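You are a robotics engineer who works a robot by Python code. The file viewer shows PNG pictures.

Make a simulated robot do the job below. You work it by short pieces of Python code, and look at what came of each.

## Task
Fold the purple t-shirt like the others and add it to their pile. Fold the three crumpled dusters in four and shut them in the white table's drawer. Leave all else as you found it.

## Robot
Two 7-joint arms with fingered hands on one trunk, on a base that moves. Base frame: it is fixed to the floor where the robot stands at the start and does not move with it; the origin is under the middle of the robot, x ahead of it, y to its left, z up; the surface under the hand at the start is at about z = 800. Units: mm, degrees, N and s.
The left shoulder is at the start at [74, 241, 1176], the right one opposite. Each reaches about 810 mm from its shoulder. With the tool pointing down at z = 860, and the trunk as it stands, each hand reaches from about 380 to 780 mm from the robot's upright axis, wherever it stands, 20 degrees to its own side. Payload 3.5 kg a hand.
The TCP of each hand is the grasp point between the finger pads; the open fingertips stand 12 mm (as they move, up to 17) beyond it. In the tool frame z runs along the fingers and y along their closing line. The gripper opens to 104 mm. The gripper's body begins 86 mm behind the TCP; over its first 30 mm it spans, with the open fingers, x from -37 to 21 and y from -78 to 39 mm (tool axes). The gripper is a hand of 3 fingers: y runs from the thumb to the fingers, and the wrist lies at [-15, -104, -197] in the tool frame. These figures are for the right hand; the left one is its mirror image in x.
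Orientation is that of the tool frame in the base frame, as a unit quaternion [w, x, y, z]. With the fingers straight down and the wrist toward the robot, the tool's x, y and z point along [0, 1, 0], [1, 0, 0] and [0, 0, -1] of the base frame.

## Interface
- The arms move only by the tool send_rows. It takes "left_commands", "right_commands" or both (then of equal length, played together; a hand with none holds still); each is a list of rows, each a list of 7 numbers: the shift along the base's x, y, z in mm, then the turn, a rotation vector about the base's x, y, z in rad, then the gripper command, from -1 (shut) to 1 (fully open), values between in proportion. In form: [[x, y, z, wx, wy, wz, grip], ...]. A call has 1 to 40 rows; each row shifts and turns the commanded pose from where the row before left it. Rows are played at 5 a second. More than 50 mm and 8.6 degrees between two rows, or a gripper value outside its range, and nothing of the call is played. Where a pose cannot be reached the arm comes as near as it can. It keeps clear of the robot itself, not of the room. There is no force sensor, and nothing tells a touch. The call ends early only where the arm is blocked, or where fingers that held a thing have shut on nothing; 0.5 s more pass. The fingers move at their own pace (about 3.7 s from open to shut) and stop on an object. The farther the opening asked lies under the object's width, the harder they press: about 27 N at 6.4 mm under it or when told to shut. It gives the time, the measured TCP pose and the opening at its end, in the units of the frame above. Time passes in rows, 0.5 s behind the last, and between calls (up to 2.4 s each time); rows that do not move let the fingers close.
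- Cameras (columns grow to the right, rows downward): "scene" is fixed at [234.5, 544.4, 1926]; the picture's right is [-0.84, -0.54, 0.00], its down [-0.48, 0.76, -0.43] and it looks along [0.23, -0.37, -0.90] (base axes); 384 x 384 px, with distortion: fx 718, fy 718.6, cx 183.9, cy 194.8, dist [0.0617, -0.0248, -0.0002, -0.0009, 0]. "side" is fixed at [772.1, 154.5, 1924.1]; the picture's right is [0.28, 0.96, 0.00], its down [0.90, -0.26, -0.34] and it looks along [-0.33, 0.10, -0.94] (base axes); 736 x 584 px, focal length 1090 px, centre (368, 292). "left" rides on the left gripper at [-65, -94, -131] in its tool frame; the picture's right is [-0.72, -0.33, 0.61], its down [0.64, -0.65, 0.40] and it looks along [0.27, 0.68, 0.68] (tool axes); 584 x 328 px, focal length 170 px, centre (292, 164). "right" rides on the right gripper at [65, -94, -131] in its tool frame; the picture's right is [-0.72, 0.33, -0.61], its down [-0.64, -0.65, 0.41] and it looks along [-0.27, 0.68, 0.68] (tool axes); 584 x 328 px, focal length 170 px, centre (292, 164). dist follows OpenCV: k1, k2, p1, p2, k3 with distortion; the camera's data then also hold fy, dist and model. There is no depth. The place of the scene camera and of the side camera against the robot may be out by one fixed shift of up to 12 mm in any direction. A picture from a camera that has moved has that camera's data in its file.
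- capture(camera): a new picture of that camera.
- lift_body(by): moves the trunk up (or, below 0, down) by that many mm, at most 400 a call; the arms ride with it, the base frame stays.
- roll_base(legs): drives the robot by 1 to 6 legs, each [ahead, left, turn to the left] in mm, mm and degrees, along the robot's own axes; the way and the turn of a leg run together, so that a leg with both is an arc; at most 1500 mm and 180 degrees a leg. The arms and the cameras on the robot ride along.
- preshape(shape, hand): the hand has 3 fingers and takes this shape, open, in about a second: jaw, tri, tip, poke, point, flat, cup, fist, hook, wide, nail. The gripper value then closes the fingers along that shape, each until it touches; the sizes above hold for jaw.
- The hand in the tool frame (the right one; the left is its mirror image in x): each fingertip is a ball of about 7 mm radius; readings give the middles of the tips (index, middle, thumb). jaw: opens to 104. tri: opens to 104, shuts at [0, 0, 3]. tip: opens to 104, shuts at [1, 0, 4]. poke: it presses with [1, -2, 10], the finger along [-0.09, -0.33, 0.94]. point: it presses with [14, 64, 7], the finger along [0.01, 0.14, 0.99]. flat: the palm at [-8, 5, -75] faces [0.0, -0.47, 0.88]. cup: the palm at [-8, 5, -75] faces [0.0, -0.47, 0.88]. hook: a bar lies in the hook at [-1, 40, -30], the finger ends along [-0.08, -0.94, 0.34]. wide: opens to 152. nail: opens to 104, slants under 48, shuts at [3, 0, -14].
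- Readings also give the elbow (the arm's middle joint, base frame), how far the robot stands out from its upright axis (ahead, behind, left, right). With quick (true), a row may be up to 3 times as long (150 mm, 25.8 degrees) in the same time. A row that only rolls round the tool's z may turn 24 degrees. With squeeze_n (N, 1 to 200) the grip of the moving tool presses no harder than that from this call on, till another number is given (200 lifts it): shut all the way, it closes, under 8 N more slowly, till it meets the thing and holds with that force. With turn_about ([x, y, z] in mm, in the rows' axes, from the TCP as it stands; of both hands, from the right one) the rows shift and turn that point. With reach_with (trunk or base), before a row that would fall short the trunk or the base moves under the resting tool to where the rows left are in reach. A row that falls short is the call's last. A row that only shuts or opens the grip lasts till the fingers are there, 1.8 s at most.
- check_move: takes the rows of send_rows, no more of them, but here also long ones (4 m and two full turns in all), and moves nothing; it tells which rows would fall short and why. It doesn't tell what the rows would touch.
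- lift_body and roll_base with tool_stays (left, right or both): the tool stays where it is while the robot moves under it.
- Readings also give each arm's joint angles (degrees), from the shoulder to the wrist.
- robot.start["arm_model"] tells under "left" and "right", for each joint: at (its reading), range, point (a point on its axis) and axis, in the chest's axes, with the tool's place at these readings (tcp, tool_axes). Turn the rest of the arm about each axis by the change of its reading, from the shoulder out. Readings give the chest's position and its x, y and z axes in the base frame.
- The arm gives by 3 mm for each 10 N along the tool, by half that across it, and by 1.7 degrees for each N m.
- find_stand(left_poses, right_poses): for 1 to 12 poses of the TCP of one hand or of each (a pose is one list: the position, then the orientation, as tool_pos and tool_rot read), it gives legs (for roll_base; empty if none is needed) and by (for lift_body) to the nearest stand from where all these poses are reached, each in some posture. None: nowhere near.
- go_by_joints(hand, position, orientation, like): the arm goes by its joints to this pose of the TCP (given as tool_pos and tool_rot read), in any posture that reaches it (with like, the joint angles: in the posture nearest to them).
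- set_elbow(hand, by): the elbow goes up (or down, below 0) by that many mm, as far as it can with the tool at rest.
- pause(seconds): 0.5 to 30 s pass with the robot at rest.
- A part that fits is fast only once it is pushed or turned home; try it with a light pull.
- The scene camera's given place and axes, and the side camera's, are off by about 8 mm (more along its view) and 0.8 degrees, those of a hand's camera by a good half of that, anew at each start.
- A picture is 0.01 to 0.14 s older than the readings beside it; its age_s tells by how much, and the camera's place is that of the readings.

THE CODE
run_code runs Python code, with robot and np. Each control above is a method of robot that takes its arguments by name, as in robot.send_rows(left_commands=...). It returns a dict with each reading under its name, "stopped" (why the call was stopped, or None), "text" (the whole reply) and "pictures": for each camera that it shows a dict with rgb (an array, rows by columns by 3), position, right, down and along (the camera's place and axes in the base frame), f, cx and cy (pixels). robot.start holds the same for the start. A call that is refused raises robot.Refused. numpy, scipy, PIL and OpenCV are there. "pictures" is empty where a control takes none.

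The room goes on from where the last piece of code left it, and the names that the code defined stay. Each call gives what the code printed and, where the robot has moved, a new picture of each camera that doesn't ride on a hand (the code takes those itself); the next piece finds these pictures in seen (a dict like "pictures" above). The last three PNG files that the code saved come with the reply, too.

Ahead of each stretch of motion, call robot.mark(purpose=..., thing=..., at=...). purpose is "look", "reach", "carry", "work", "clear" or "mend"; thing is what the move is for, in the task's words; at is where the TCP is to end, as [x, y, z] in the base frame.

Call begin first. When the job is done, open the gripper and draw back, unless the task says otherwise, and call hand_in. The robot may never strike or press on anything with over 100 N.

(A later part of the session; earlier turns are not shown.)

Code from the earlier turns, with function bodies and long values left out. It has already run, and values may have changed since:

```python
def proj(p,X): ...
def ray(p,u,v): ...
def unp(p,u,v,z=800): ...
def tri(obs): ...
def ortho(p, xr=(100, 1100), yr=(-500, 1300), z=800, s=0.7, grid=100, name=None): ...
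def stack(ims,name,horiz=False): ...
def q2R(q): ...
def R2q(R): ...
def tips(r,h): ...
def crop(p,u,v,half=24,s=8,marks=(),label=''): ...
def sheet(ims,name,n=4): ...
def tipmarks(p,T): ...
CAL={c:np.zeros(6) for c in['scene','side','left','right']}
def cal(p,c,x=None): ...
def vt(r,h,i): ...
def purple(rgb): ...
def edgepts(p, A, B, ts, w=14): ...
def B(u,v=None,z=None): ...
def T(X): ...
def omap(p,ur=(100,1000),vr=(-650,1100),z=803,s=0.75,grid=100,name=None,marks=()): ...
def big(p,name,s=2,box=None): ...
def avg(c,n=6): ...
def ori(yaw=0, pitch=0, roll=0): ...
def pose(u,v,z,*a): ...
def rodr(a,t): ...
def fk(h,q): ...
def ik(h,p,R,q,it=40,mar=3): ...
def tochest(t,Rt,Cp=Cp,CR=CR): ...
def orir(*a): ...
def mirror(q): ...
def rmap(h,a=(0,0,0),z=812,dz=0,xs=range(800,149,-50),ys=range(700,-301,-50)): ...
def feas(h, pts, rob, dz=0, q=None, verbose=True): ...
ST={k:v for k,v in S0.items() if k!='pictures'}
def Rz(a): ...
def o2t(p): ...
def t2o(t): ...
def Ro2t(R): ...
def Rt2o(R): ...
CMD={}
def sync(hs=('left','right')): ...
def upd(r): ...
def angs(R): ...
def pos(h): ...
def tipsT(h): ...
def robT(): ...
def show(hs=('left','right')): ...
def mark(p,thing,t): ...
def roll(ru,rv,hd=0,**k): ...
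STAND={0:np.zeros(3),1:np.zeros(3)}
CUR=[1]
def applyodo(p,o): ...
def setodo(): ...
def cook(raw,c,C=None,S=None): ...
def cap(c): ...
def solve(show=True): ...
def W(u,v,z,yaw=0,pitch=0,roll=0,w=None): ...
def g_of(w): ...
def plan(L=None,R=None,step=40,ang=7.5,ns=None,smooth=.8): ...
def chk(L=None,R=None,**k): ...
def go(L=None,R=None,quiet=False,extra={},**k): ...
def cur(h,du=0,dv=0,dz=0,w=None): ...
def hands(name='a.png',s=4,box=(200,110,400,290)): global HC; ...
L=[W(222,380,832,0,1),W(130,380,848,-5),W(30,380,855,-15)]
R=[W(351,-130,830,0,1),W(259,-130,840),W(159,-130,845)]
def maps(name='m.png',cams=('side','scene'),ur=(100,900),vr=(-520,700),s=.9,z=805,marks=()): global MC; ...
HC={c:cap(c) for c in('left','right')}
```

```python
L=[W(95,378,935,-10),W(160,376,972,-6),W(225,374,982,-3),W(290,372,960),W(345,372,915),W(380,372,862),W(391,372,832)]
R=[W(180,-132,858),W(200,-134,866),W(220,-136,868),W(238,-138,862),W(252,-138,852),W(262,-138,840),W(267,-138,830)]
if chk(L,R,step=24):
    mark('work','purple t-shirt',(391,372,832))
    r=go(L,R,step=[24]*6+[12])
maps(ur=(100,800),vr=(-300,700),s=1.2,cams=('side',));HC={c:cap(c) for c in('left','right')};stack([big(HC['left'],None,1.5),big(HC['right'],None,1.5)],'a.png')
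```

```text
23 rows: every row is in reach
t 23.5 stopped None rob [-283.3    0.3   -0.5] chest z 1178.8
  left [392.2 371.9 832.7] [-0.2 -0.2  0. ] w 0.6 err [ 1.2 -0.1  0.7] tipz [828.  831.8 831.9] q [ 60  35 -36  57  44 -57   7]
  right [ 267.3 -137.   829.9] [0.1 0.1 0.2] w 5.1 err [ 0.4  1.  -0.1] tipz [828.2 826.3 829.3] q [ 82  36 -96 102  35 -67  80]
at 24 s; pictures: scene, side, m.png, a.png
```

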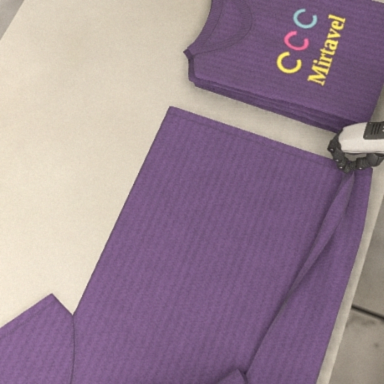

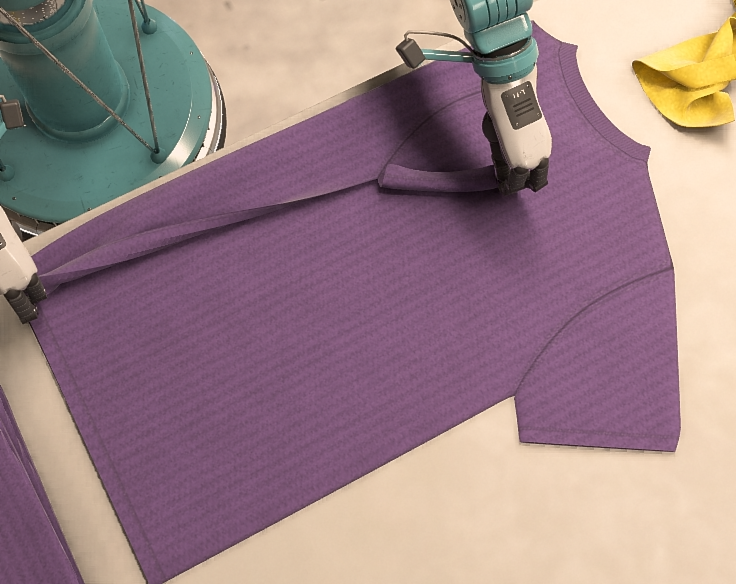

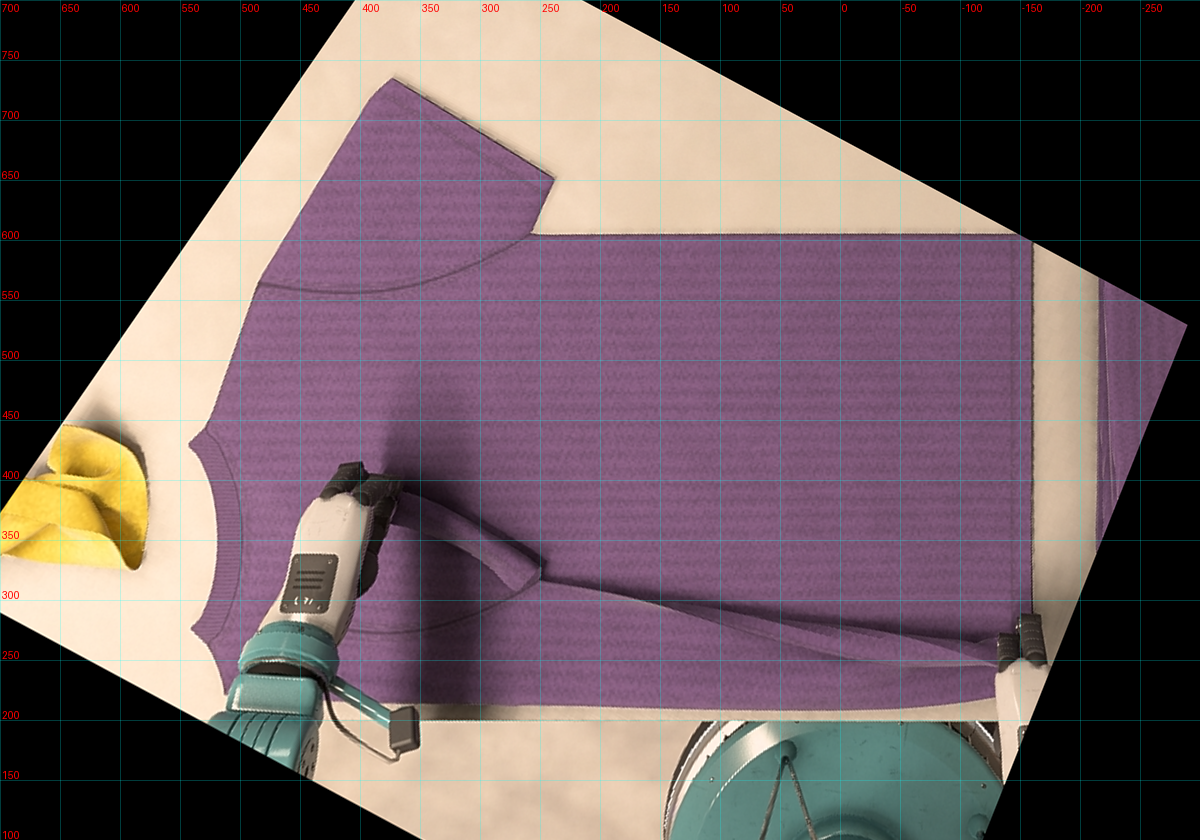

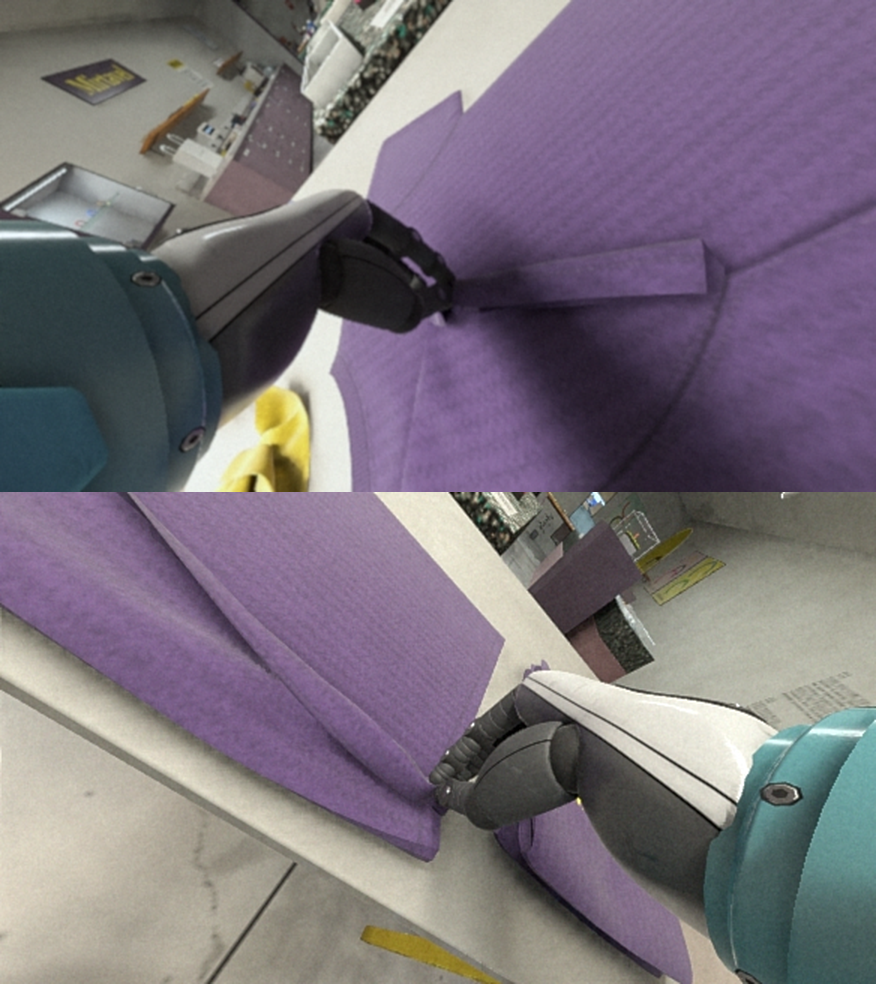

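```python
L=[W(395,371,827,0,3,w=8),W(410,367,829,0,10,w=34),W(452,356,834,0,20,w=42),W(452,352,880,0,20,w=42)]
R=[W(271,-138,826,0,3,w=12),W(286,-138,828,0,8,w=36),W(350,-136,829,0,10,w=42),W(365,-134,880,0,5,w=42)]
if chk(L,R,step=20):
    mark('clear','purple t-shirt',(452,352,880))
    r=go(L,R,step=[10,10,14,25],ns=[2,5,1,1])
maps(ur=(100,800),vr=(-300,700),s=1.2,cams=('side',));HC={c:cap(c) for c in('left','right')};stack([big(HC['left'],None,1.5),big(HC['right'],None,1.5)],'a.png')
```

```text
9 rows: every row is in reach
t 27.9 stopped None rob [-283.3    0.3   -0.5] chest z 1179.3
  left [453.3 351.6 881. ] [-0.2 20.1 -0.1] w 41.0 err [ 1.3 -0.4  1. ] tipz [887.3 887.5 868.4] q [ 58  32 -33  60  35 -40  12]
  right [ 365.3 -133.1  879.7] [0.  5.  0.2] w 41.6 err [ 0.3  0.9 -0.3] tipz [877.3 877.4 874.5] q [ 88  28 -94  82  42 -59  70]
at 28 s; pictures: scene, side, m.png, a.png
```

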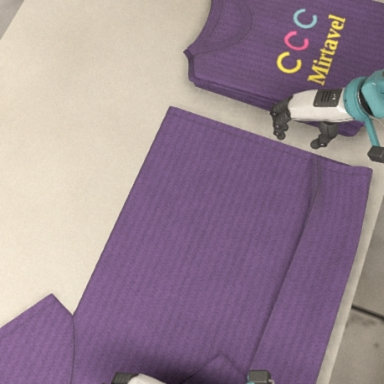

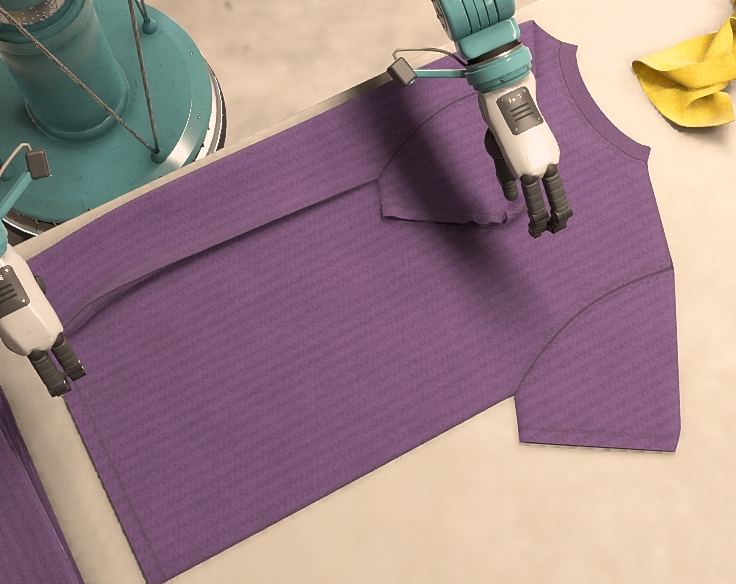

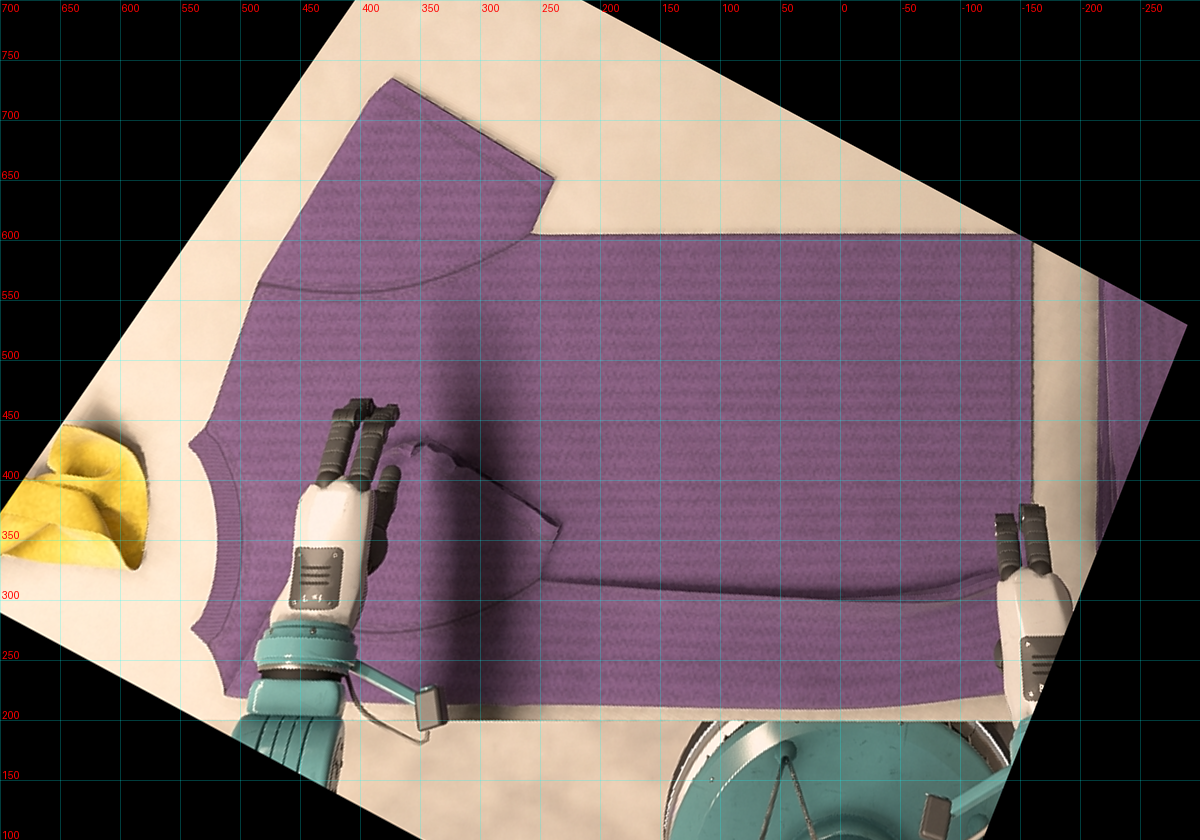

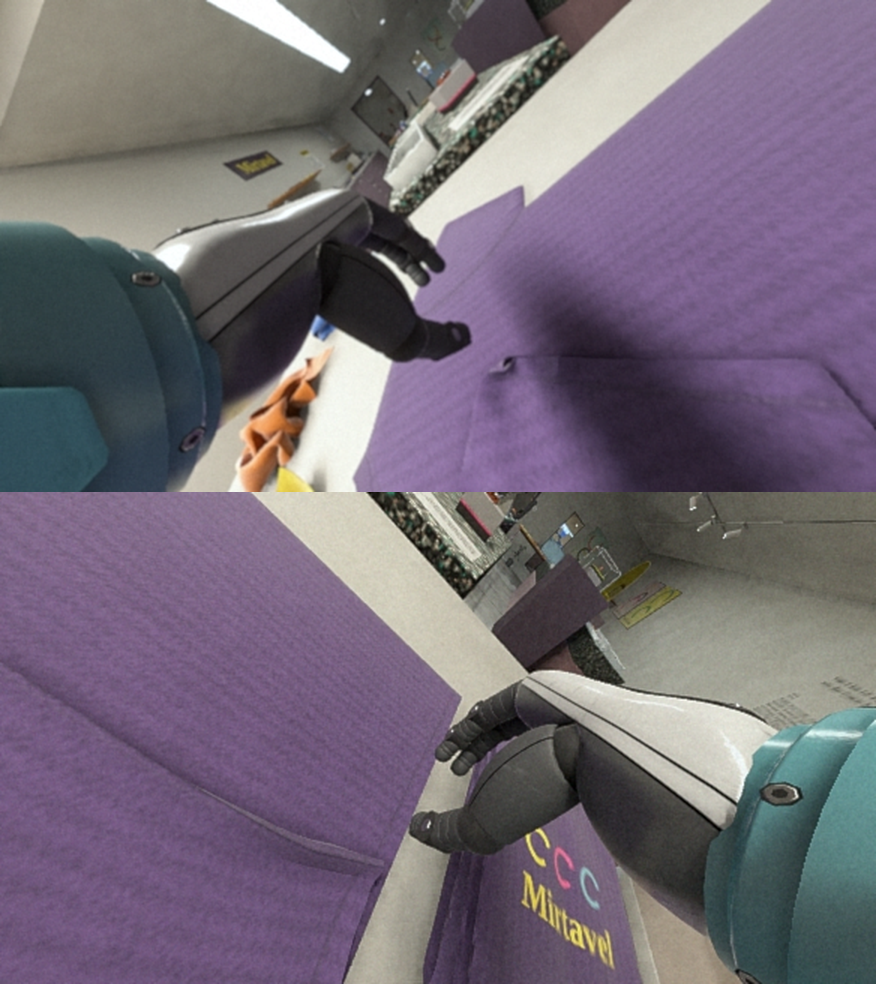

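```python
def newstand():
    k=max(STAND)+1;STAND[k]=STAND[CUR[0]].copy();CUR[0]=k;setodo()
mark('reach','purple t-shirt',(728,352,881))
r=roll(-8,0,0);newstand()
A3={c:cap(c) for c in CAL}
stack([omap(A3[c],ur=(400,800),vr=(-260,560),z=805,s=1.5,grid=50) for c in('left','right')],'a.png')
def tipview(name='b.png',pairs=(('side','left'),('side','right'),('scene','left'),('scene','right')),pics=None):
    ims=[]
    for c,h in pairs:
        p=(pics or {}).get(c) or cap(c);Y=np.array([B(o2t(vt(ST,h,i))) for i in range(3)]);m=tipmarks(p,Y)
        if 0<m[0][0]<p['rgb'].shape[1] and 0<m[0][1]<p['rgb'].shape[0]: ims.append(crop(p,m[0][0],m[0][1],half=36,s=5,marks=m,label=c+' '+h))
    if ims:sheet(ims,name)
tipview(pics=A3)
```

```text
t 30.0 stopped None rob [-9.2  0.4  0.3] chest z 1179.3
  left [723.5 360.8 880.3] [ 0.6 20.1 -0.1] w 41.0 err [0. 0. 0.] tipz [886.5 886.8 867.7] q [ 58  32 -33  60  35 -40  12]
  right [ 641.6 -124.8  879.5] [0.9 5.2 0.2] w 41.6 err [0. 0. 0.] tipz [877.2 877.3 874.2] q [ 88  28 -94  82  42 -59  70]
at 30 s; pictures: scene, side, a.png, b.png
```

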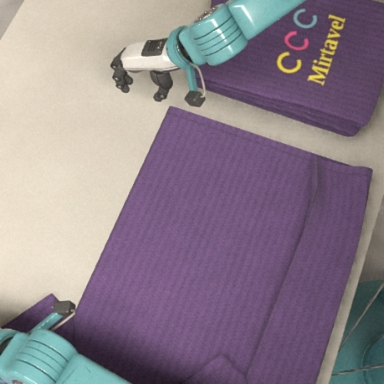

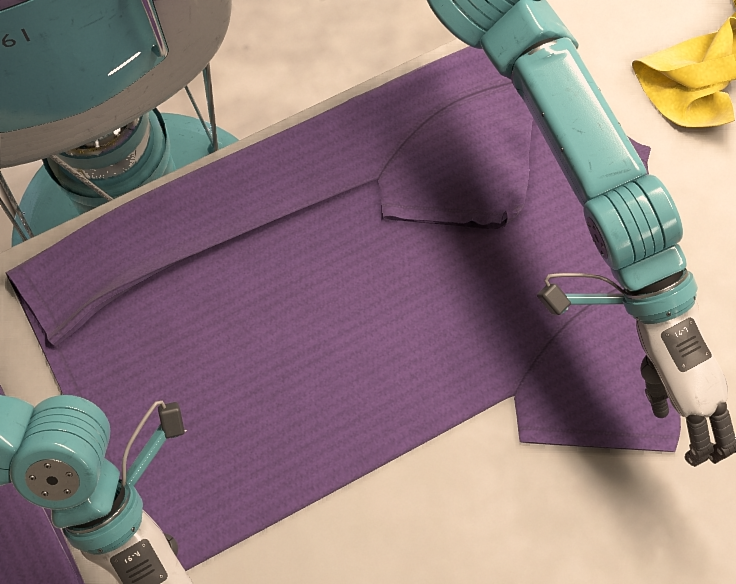

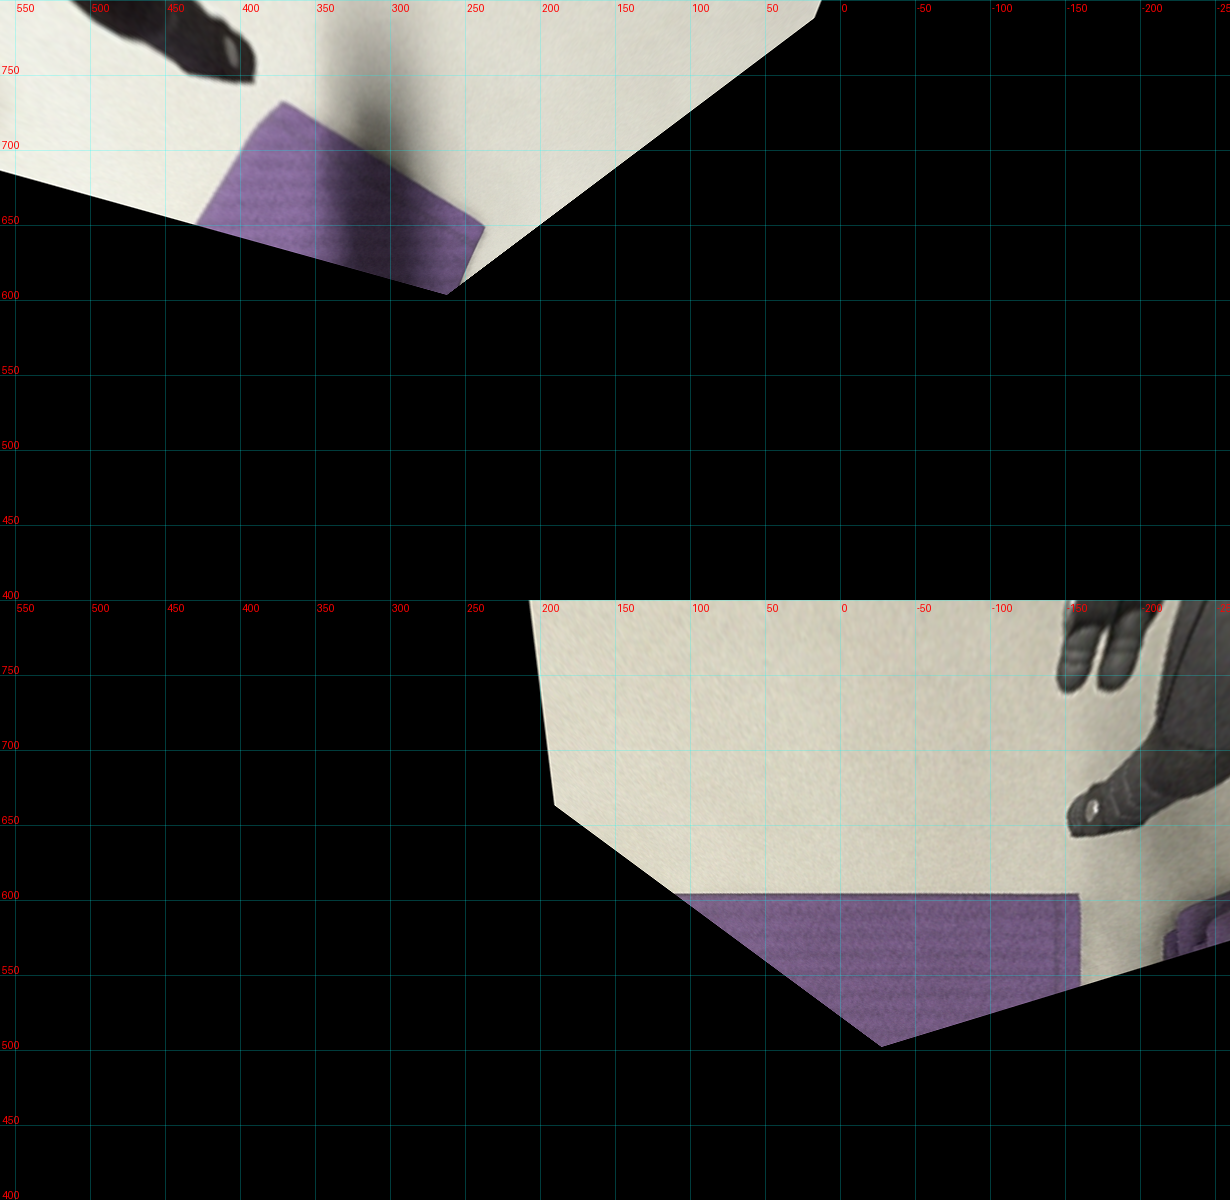

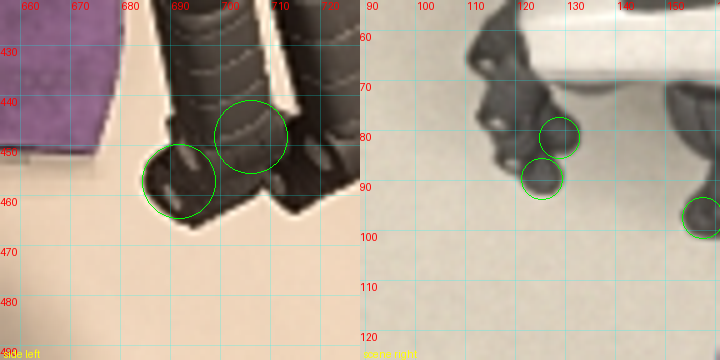

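```python
Lg=[W(700,368,840,0,6),W(694,370,820,0,1.3),W(694,370,811.5,0,1.3)];Rg=[W(590,-138,845,0,2),W(570,-140,820,0,1.3),W(570,-140,811.5,0,1.3)]
Lf=[W(665,370,850),W(620,370,925),W(555,370,972),W(486,370,985),W(415,370,962,-4),W(355,370,915,-8),W(320,370,865,-12),W(307,370,836,-15)]
Rf=[W(545,-140,830),W(530,-140,853),W(508,-140,866),W(486,-140,870),W(464,-140,864),W(448,-140,854),W(437,-140,842),W(432,-140,831)]
ok=chk(Lg+Lf+[W(290,366,834,-18,-5),W(250,360,836,-25,-10),W(245,360,880,-28,-10)],Rg+Rf+[W(415,-140,828,0,-5),W(365,-140,828,0,-8),W(365,-140,880,0,0)],step=60)
if ok:
    mark('reach','purple t-shirt',(694,370,811.5))
    r=go(Lg,Rg,step=[22,12,4.5])
    mark('work','purple t-shirt',(674,370,811))
    r=go([cur('left',-19,0,-.5,0)]*2,[cur('right',-19,0,0,0)]*2,ns=[10,2],smooth=0);hands()
```

```text
23 rows: left hand would fall short: row 23 (row 23: joint 4 at its end (1 is at the shoulder); short by 23.0 mm and 1.0 degrees; the last pose is in reach with the trunk moved by 50.0 mm; with reach_with the robot looks for a place from which the rows are in reach)
at 30 s; pictures: scene, side
```

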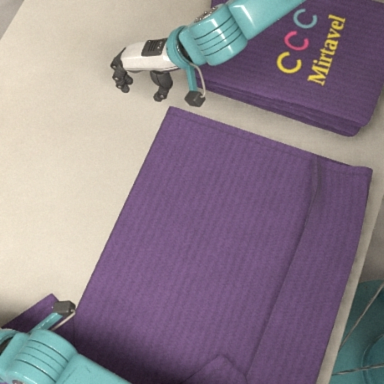

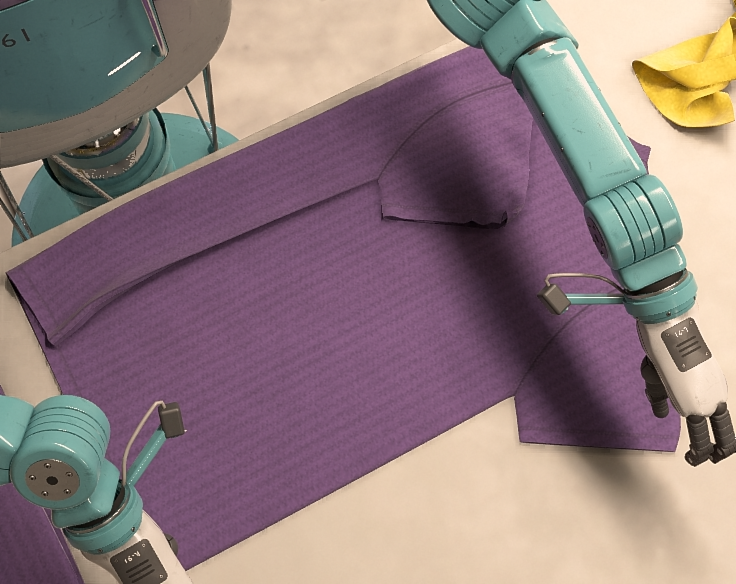

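```python
mark('reach','purple t-shirt',(694,370,811.5))
r=go(Lg,Rg,step=[22,12,4.5])
if not r['stopped'] and max(abs(pos('left')[2]-813),abs(pos('right')[2]-813))<3:
    mark('work','purple t-shirt',(674,370,811))
    r=go([cur('left',-19,0,-.5,0)]*2,[cur('right',-19,0,0,0)]*2,ns=[10,2],smooth=0);hands()
```

```text
t 31.9 stopped None rob [-8.7  0.5  0.3] chest z 1178.8
  left [694.4 369.7 813.9] [ 0.1  1.4 -0.3] w 41.0 err [ 0.4 -0.3  2.4] tipz [810.8 811.1 810.4] q [ 65  26 -36  39  44 -49  -2]
  right [ 570.3 -140.3  814.3] [-0.1  1.5  0. ] w 41.9 err [ 0.3 -0.3  2.8] tipz [810.2 810.3 810.9] q [ 81  34 -97  94  34 -62  79]
t 34.8 stopped None rob [-8.7  0.5  0.3] chest z 1178.7
  left [675.2 370.4 813.1] [ 0.1  1.4 -0.3] w 1.9 err [0.2 0.4 2.1] tipz [809.  814.1 813.3] q [ 60  31 -35  51  43 -52   4]
  right [ 551.3 -140.9  813.3] [-0.1  1.5  0. ] w 3.8 err [ 0.3 -0.9  1.8] tipz [810.3 810.3 812.5] q [ 80  36 -97  99  32 -64  82]
at 35 s; pictures: scene, side, a.png
```

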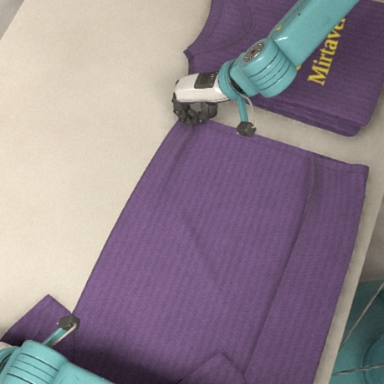

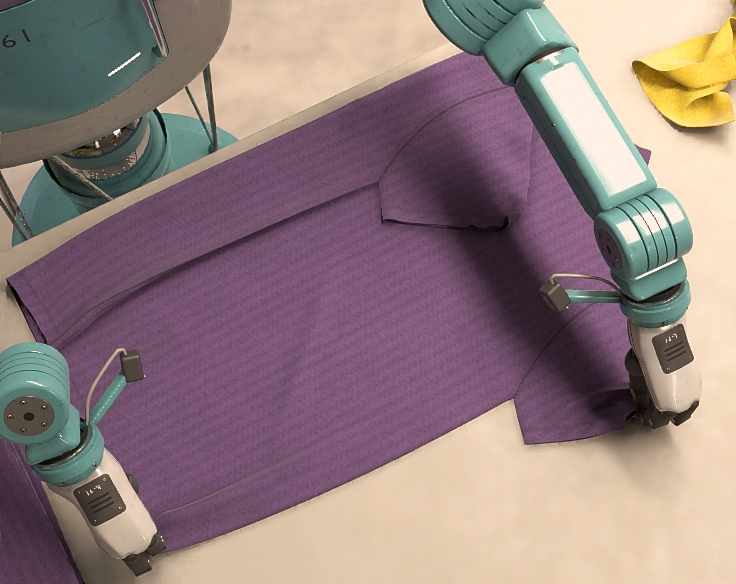

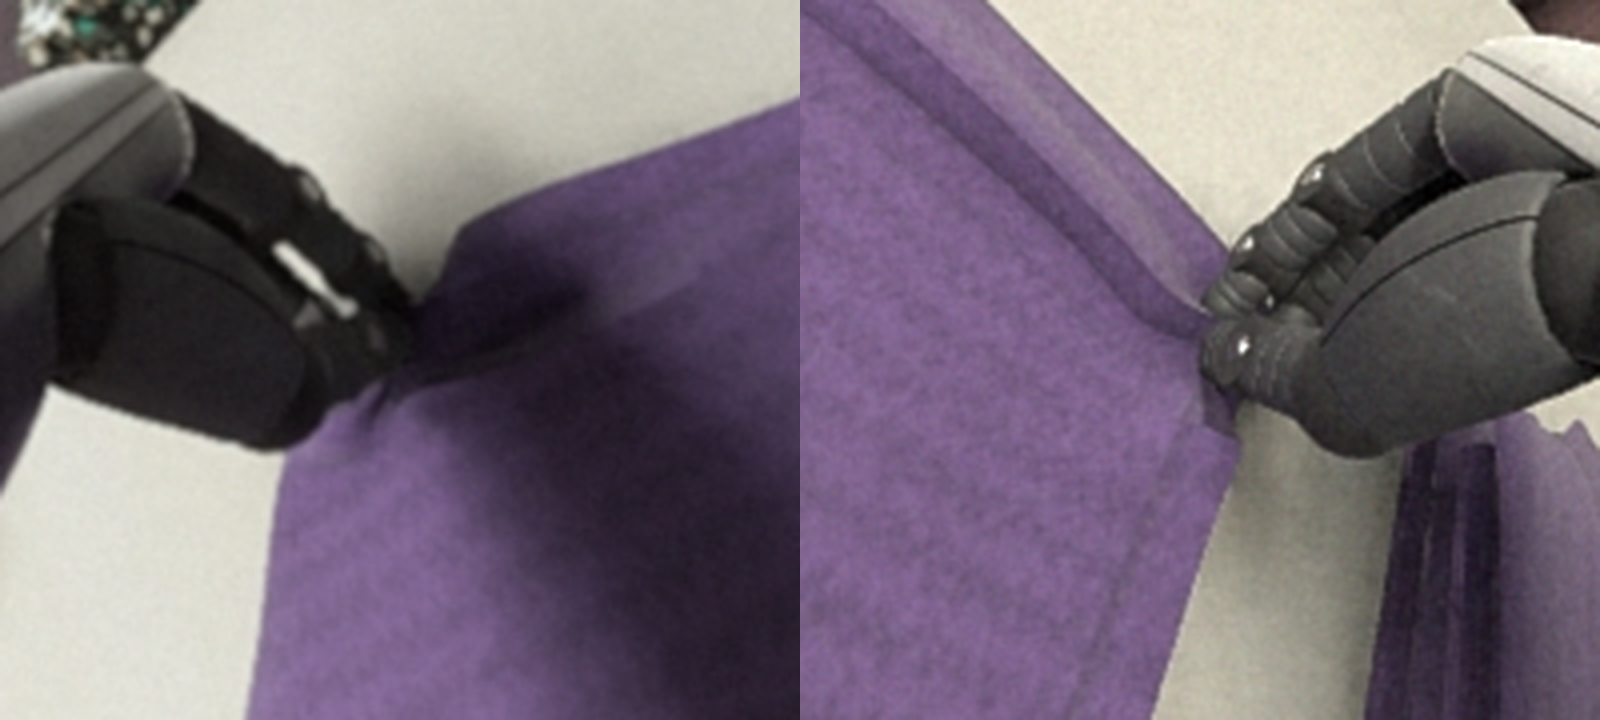

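```python
Lf=[W(668,370,850),W(624,370,925),W(559,370,972),W(490,370,985),W(419,370,962,-4),W(359,370,915,-8),W(324,370,866,-12),W(311,370,838,-15)]
Rf=[W(548,-140,830),W(534,-140,853),W(512,-140,866),W(490,-140,870),W(468,-140,864),W(452,-140,854),W(440,-140,842),W(434,-140,831)]
if chk(Lf,Rf,step=[14]+[24]*6+[12]):
    mark('work','purple t-shirt',(311,370,838))
    r=go(Lf,Rf,step=[14]+[24]*6+[12])
def look(ur=(100,800),vr=(-300,700),s=1.2,cams=('side',),z=810,marks=()):
    global HC
    maps(ur=ur,vr=vr,s=s,cams=cams,z=z,marks=marks);HC={c:cap(c) for c in('left','right')};stack([big(HC['left'],None,1.5),big(HC['right'],None,1.5)],'a.png')
look()
```

```text
28 rows: every row is in reach
t 41.3 stopped None rob [-8.7  0.5  0.3] chest z 1178.9
  left [310.7 369.3 839. ] [-14.9   0.2  -0.2] w 0.0 err [-0.3 -0.7  1. ] tipz [834.8 839.7 839.8] q [ 30 105 -68 137  13 -24  72]
  right [ 434.3 -139.9  831.4] [-0.1 -0.  -0.2] w 1.6 err [0.3 0.1 0.4] tipz [827.1 828.2 830.2] q [  78   44 -100  127   26  -81   94]
at 41 s; pictures: scene, side, m.png, a.png
```

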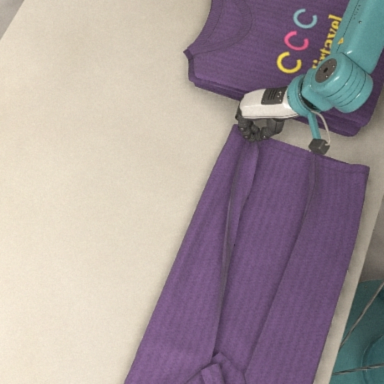

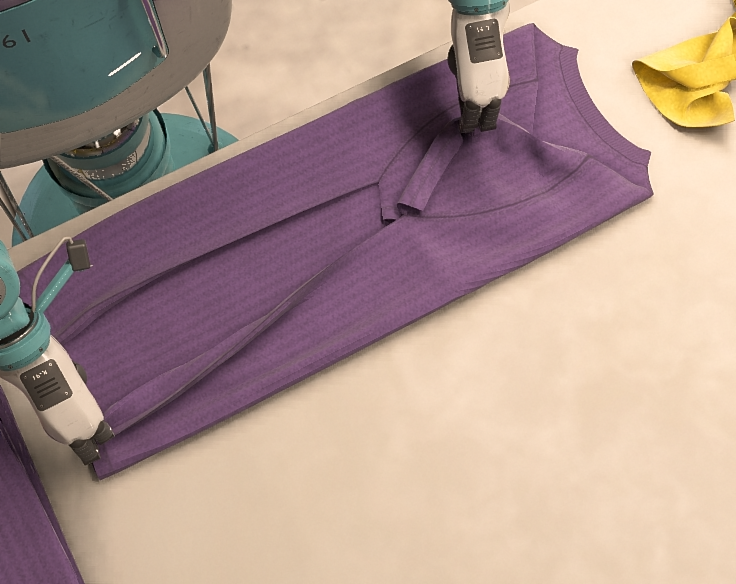

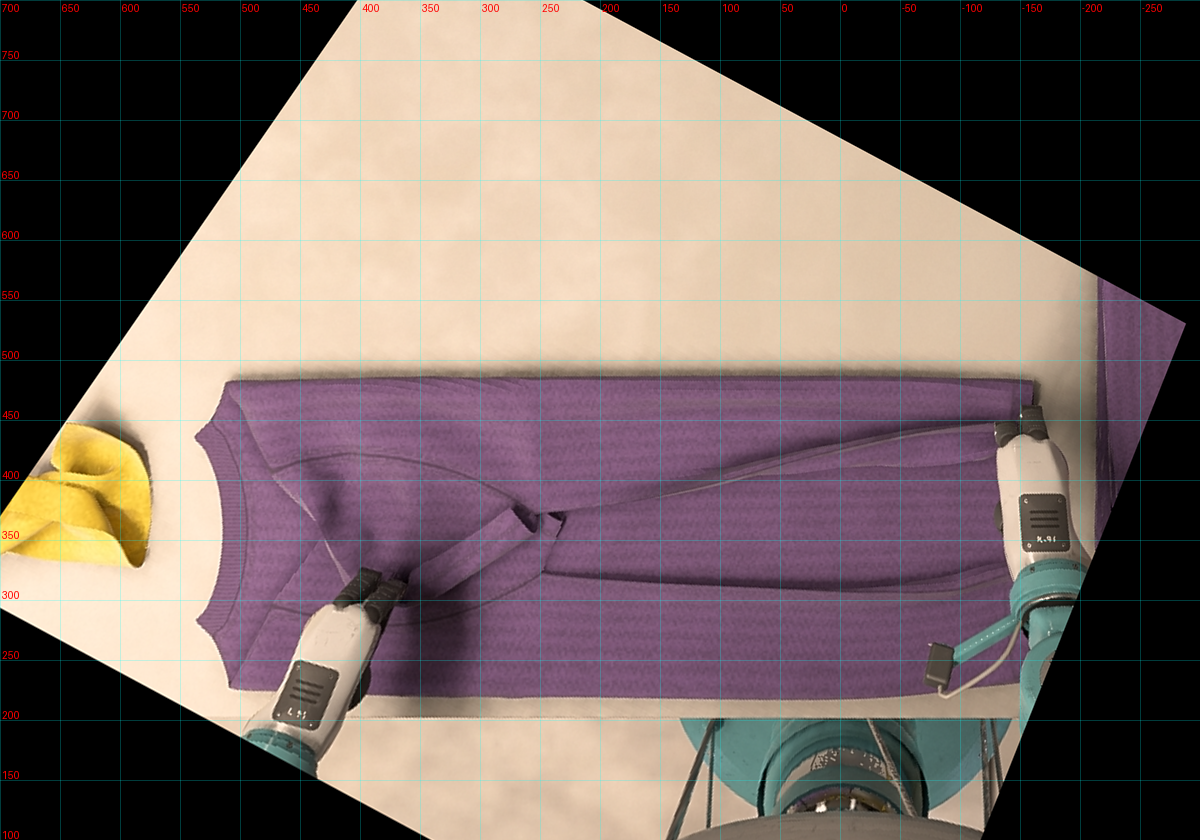

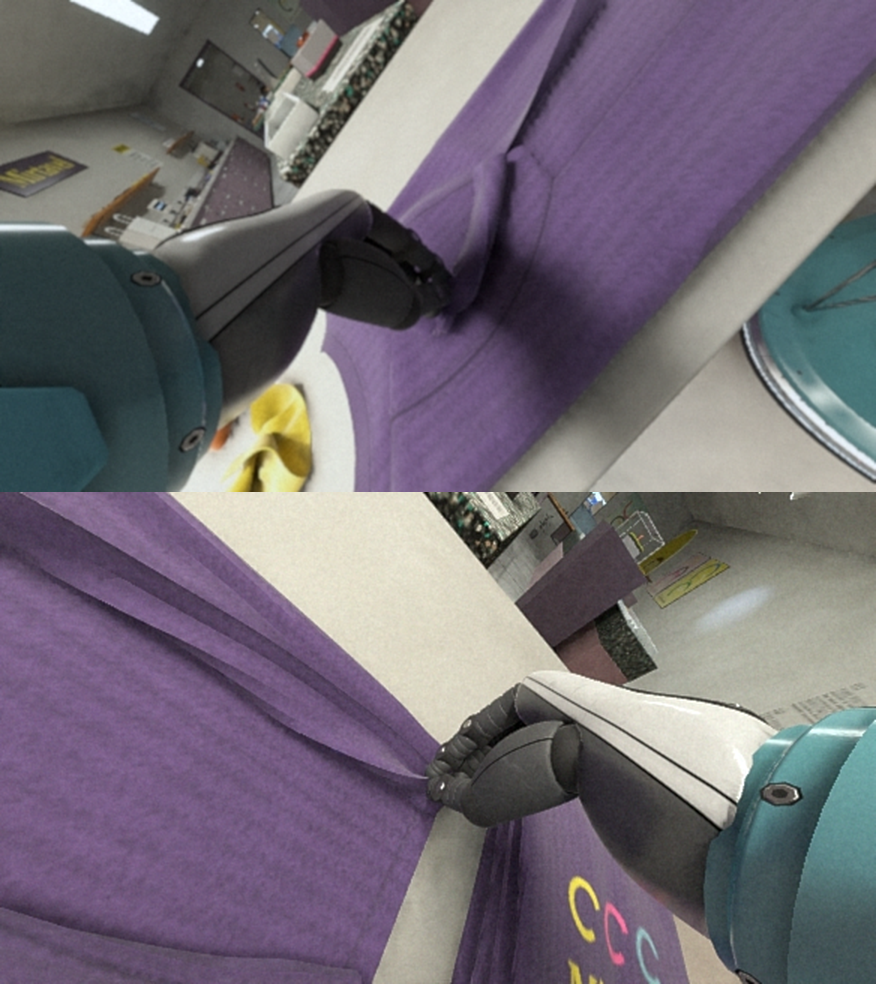

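```python
L=[W(307,370,834,-16,-2,w=8),W(292,368,835,-19,-6,w=32),W(252,366,836,-27,-10,w=40),W(258,425,885,-35,-8,w=42)]
R=[W(430,-140,827,0,-3,w=10),W(415,-140,828,0,-7,w=34),W(358,-139,828,0,-8,w=42),W(365,-120,880,8,-3,w=42)]
if chk(L,R,step=[10,10,14,25],ns=[2,5,1,1]):
    mark('clear','purple t-shirt',(258,425,885))
    r=go(L,R,step=[10,10,14,25],ns=[2,5,1,1])
look()
```

```text
16 rows: every row is in reach
t 45.0 stopped None rob [-8.7  0.5  0.3] chest z 1179.4
  left [256.3 424.6 885.5] [-35.1  -8.   -0.1] w 41.9 err [-1.7 -0.4  0.5] tipz [877.4 879.  885.8] q [  6 130 -56 132  31   9  48]
  right [ 365.3 -119.6  880.2] [ 7.8 -3.3 -0.1] w 41.9 err [0.3 0.4 0.2] tipz [874.7 874.4 878.9] q [ 83  43 -99 142  34 -89  93]
at 45 s; pictures: scene, side, m.png, a.png
```

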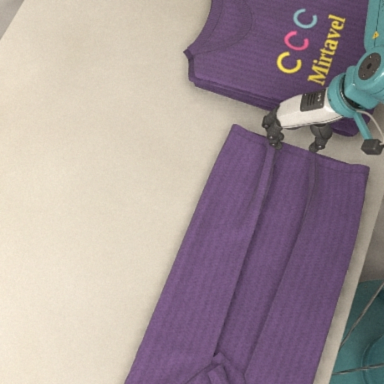

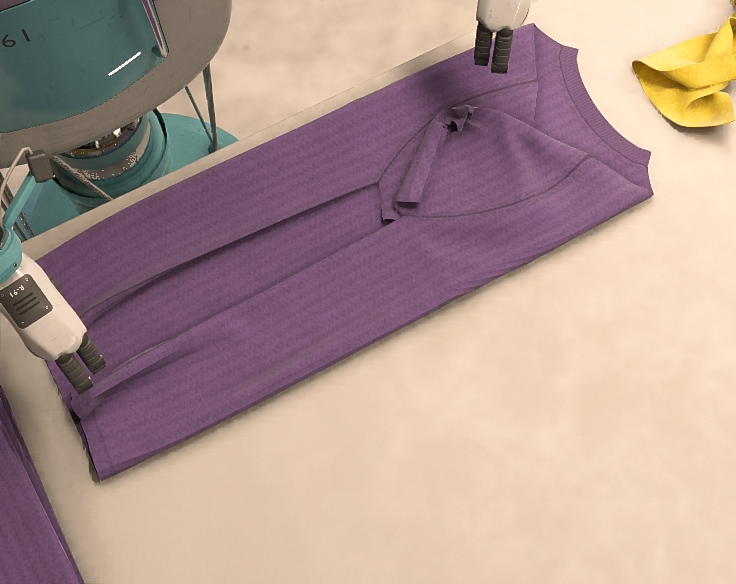

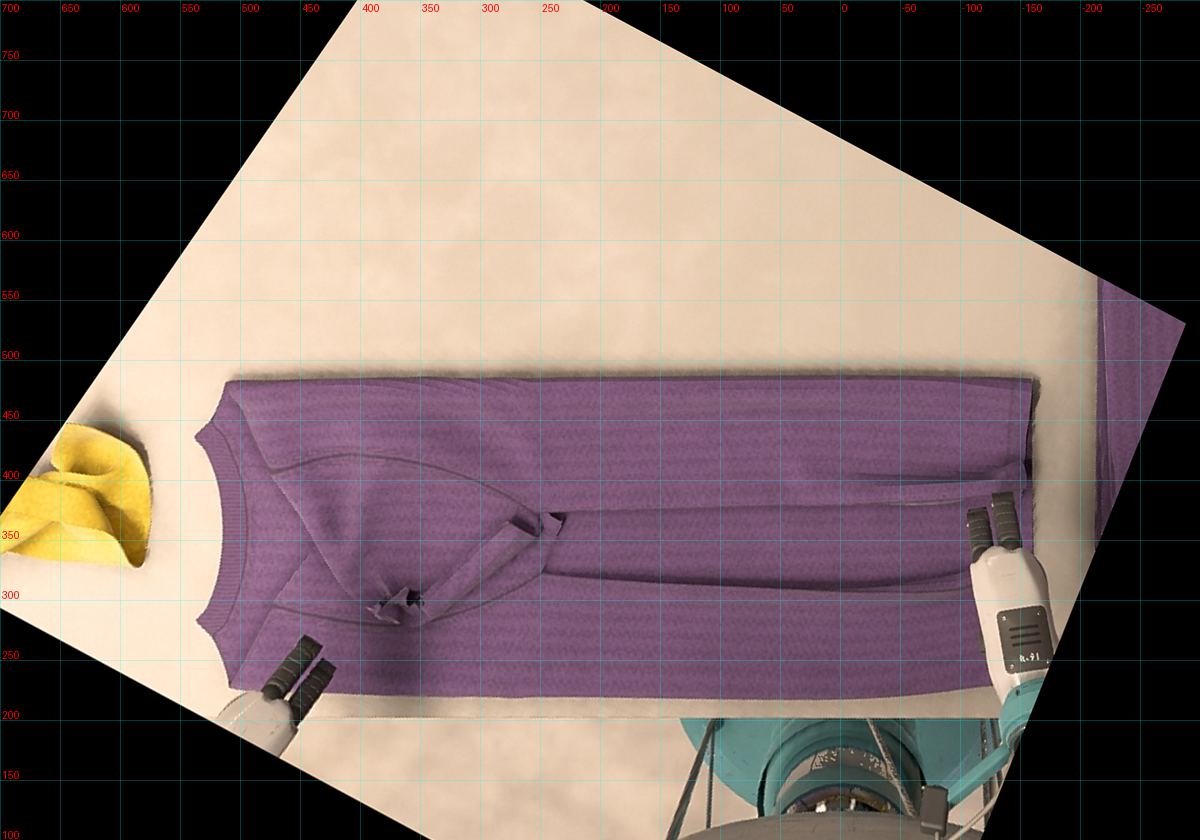

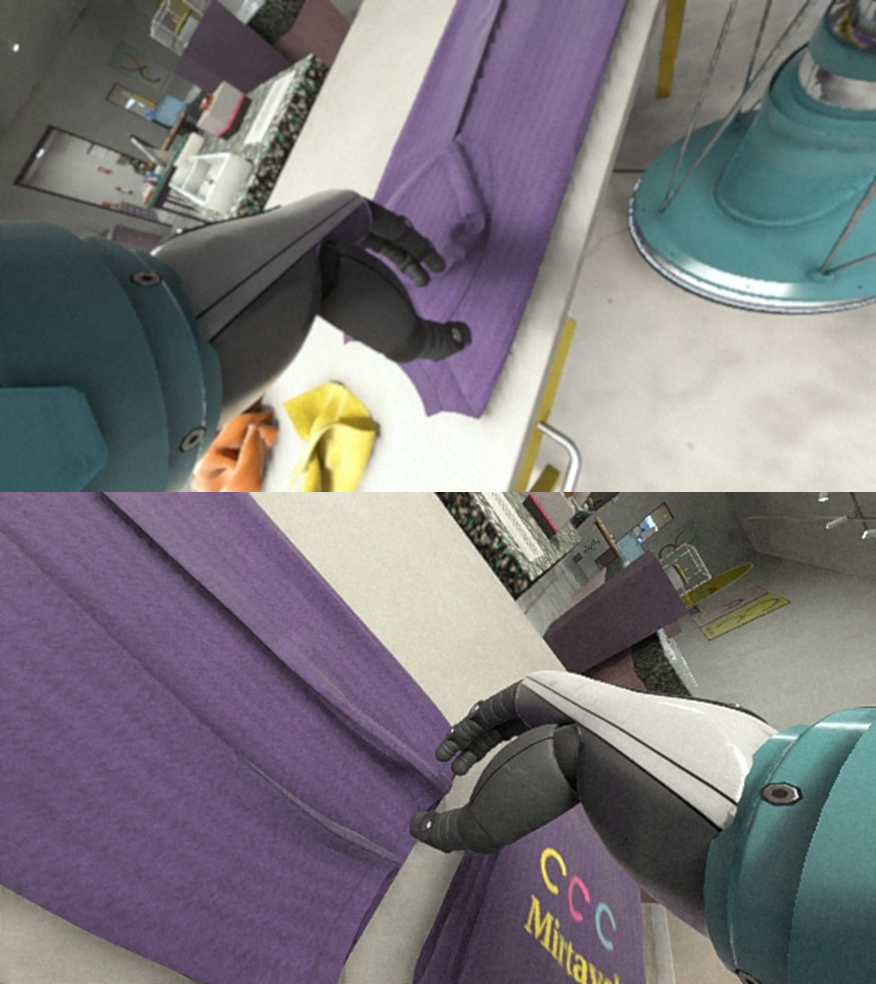

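```python
Sd=avg('side',4);Lf_=avg('left',4)
stack([big(Sd,None,5,(370,70,550,240)),big(Lf_,None,7,(240,70,360,200))],'a.png',True)
stack([omap(Sd,ur=(200,500),vr=(180,560),z=815,s=2.2,grid=50),omap(Lf_,ur=(200,500),vr=(180,560),z=815,s=2.2,grid=50)],'b.png',True)
```

```text
at 45 s; pictures: a.png, b.png
```

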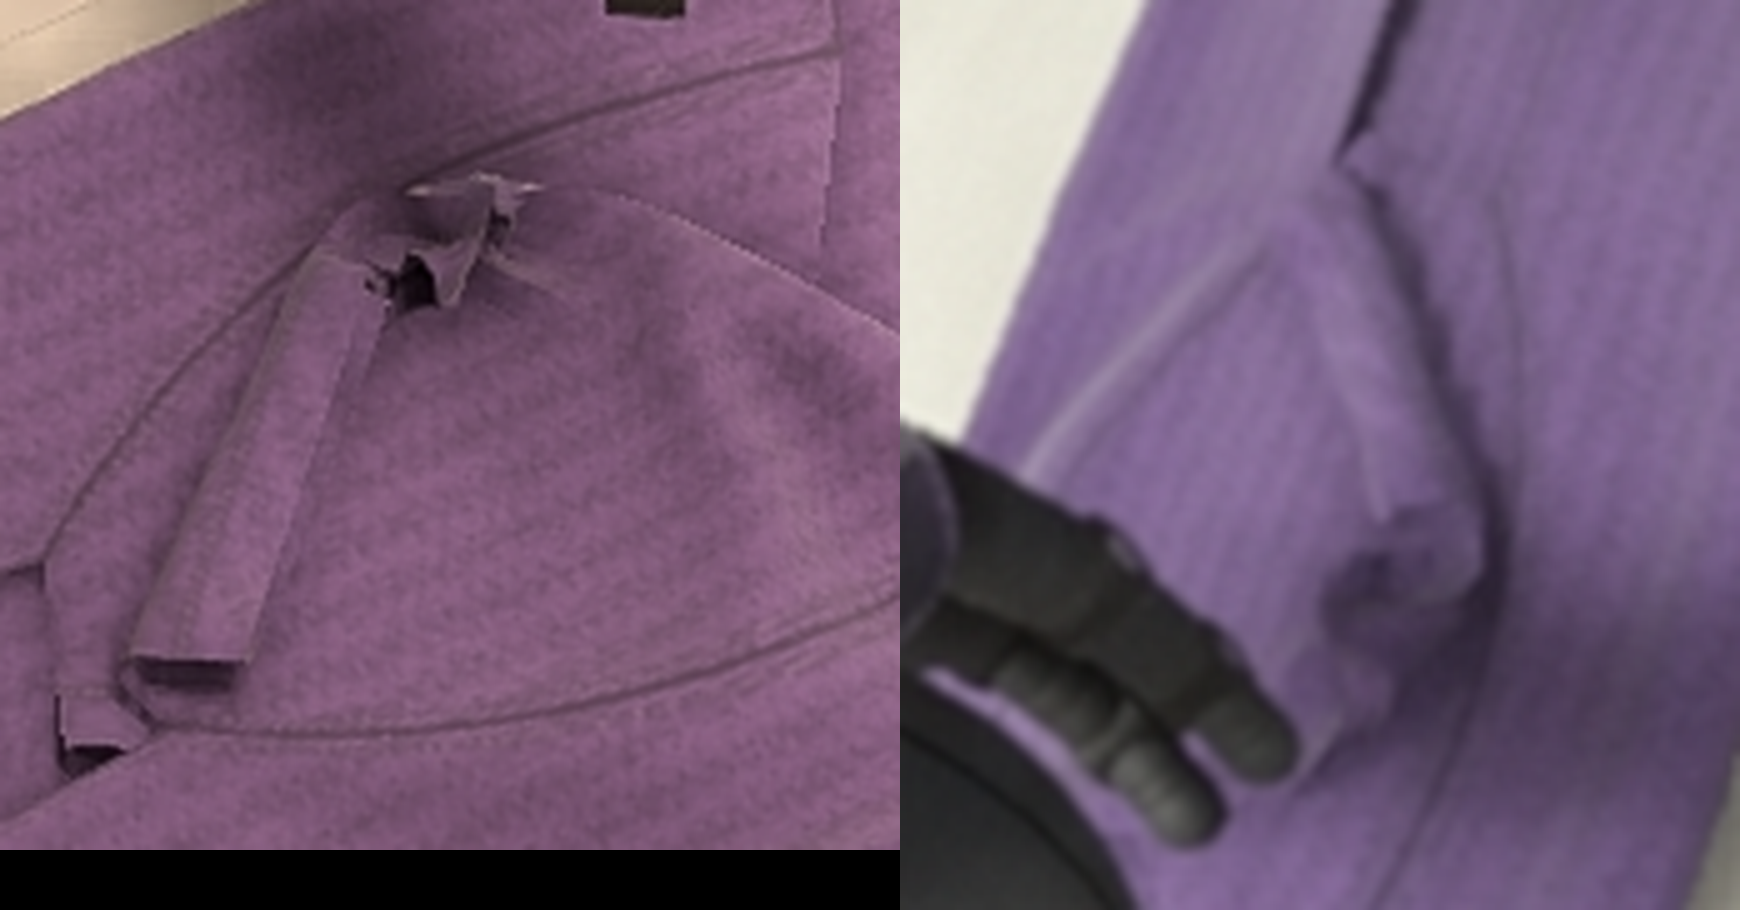

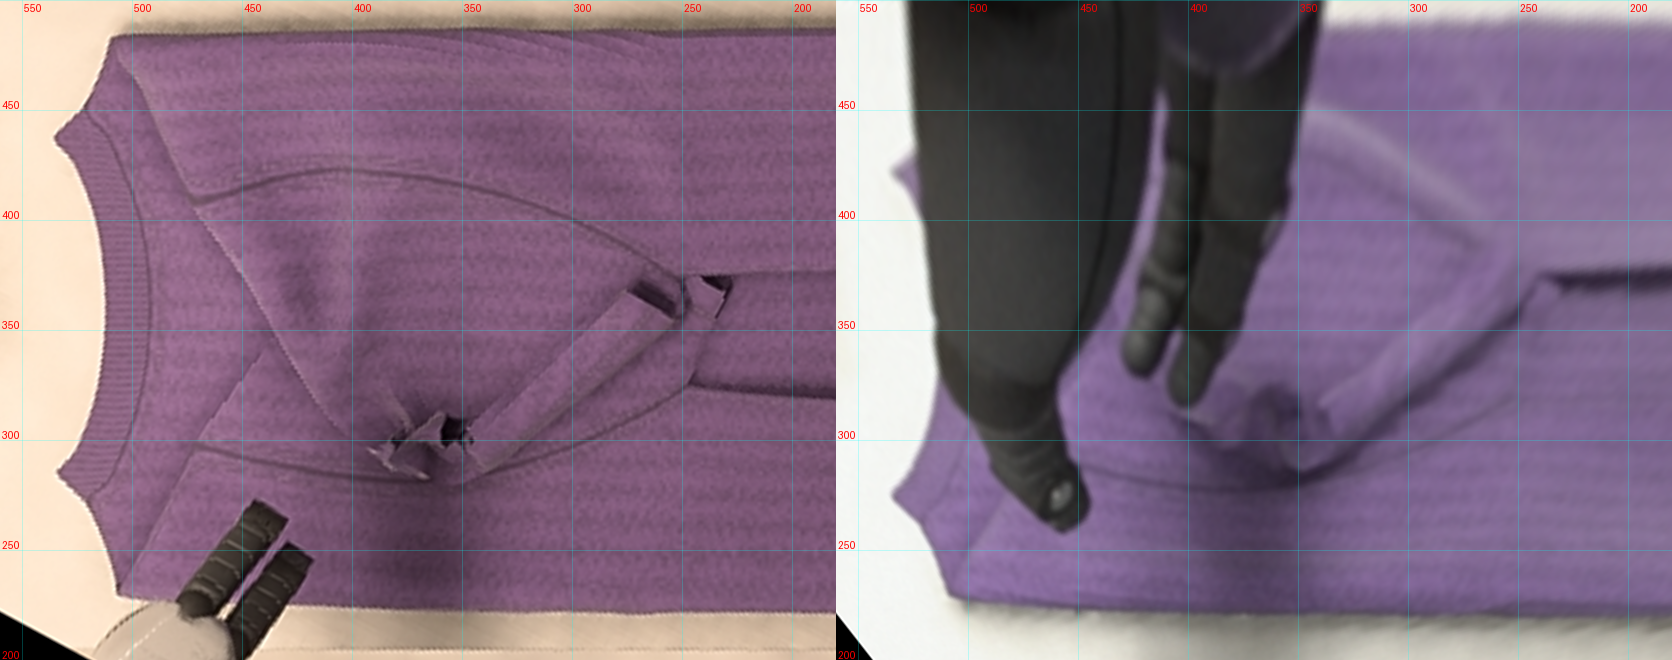

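```python
L=[W(345,385,850,-45,0),W(346,371,830,-48,1.3),W(272,316,828,-52,1.3),W(272,330,875,-58,0)]
if chk(L,None,step=[30,10,13,25]):
    mark('work','purple t-shirt',(272,316,828))
    r=go(L,None,step=[30,10,13,25])
Sd=avg('side',2);Lf_=avg('left',2)
stack([big(Sd,None,5,(340,40,550,240)),big(Lf_,None,4,(200,50,400,280))],'a.png',True)
```

```text
17 rows: every row is in reach
t 49.2 stopped None rob [-8.7  0.5  0.3] chest z 1179.4
  left [269.9 329.9 875.7] [-58.    0.   -0.3] w 41.9 err [-2.1 -0.1  0.7] tipz [871.4 872.9 872. ] q [ -3 123 -41 137  22   9  42]
at 49 s; pictures: scene, side, a.png
```

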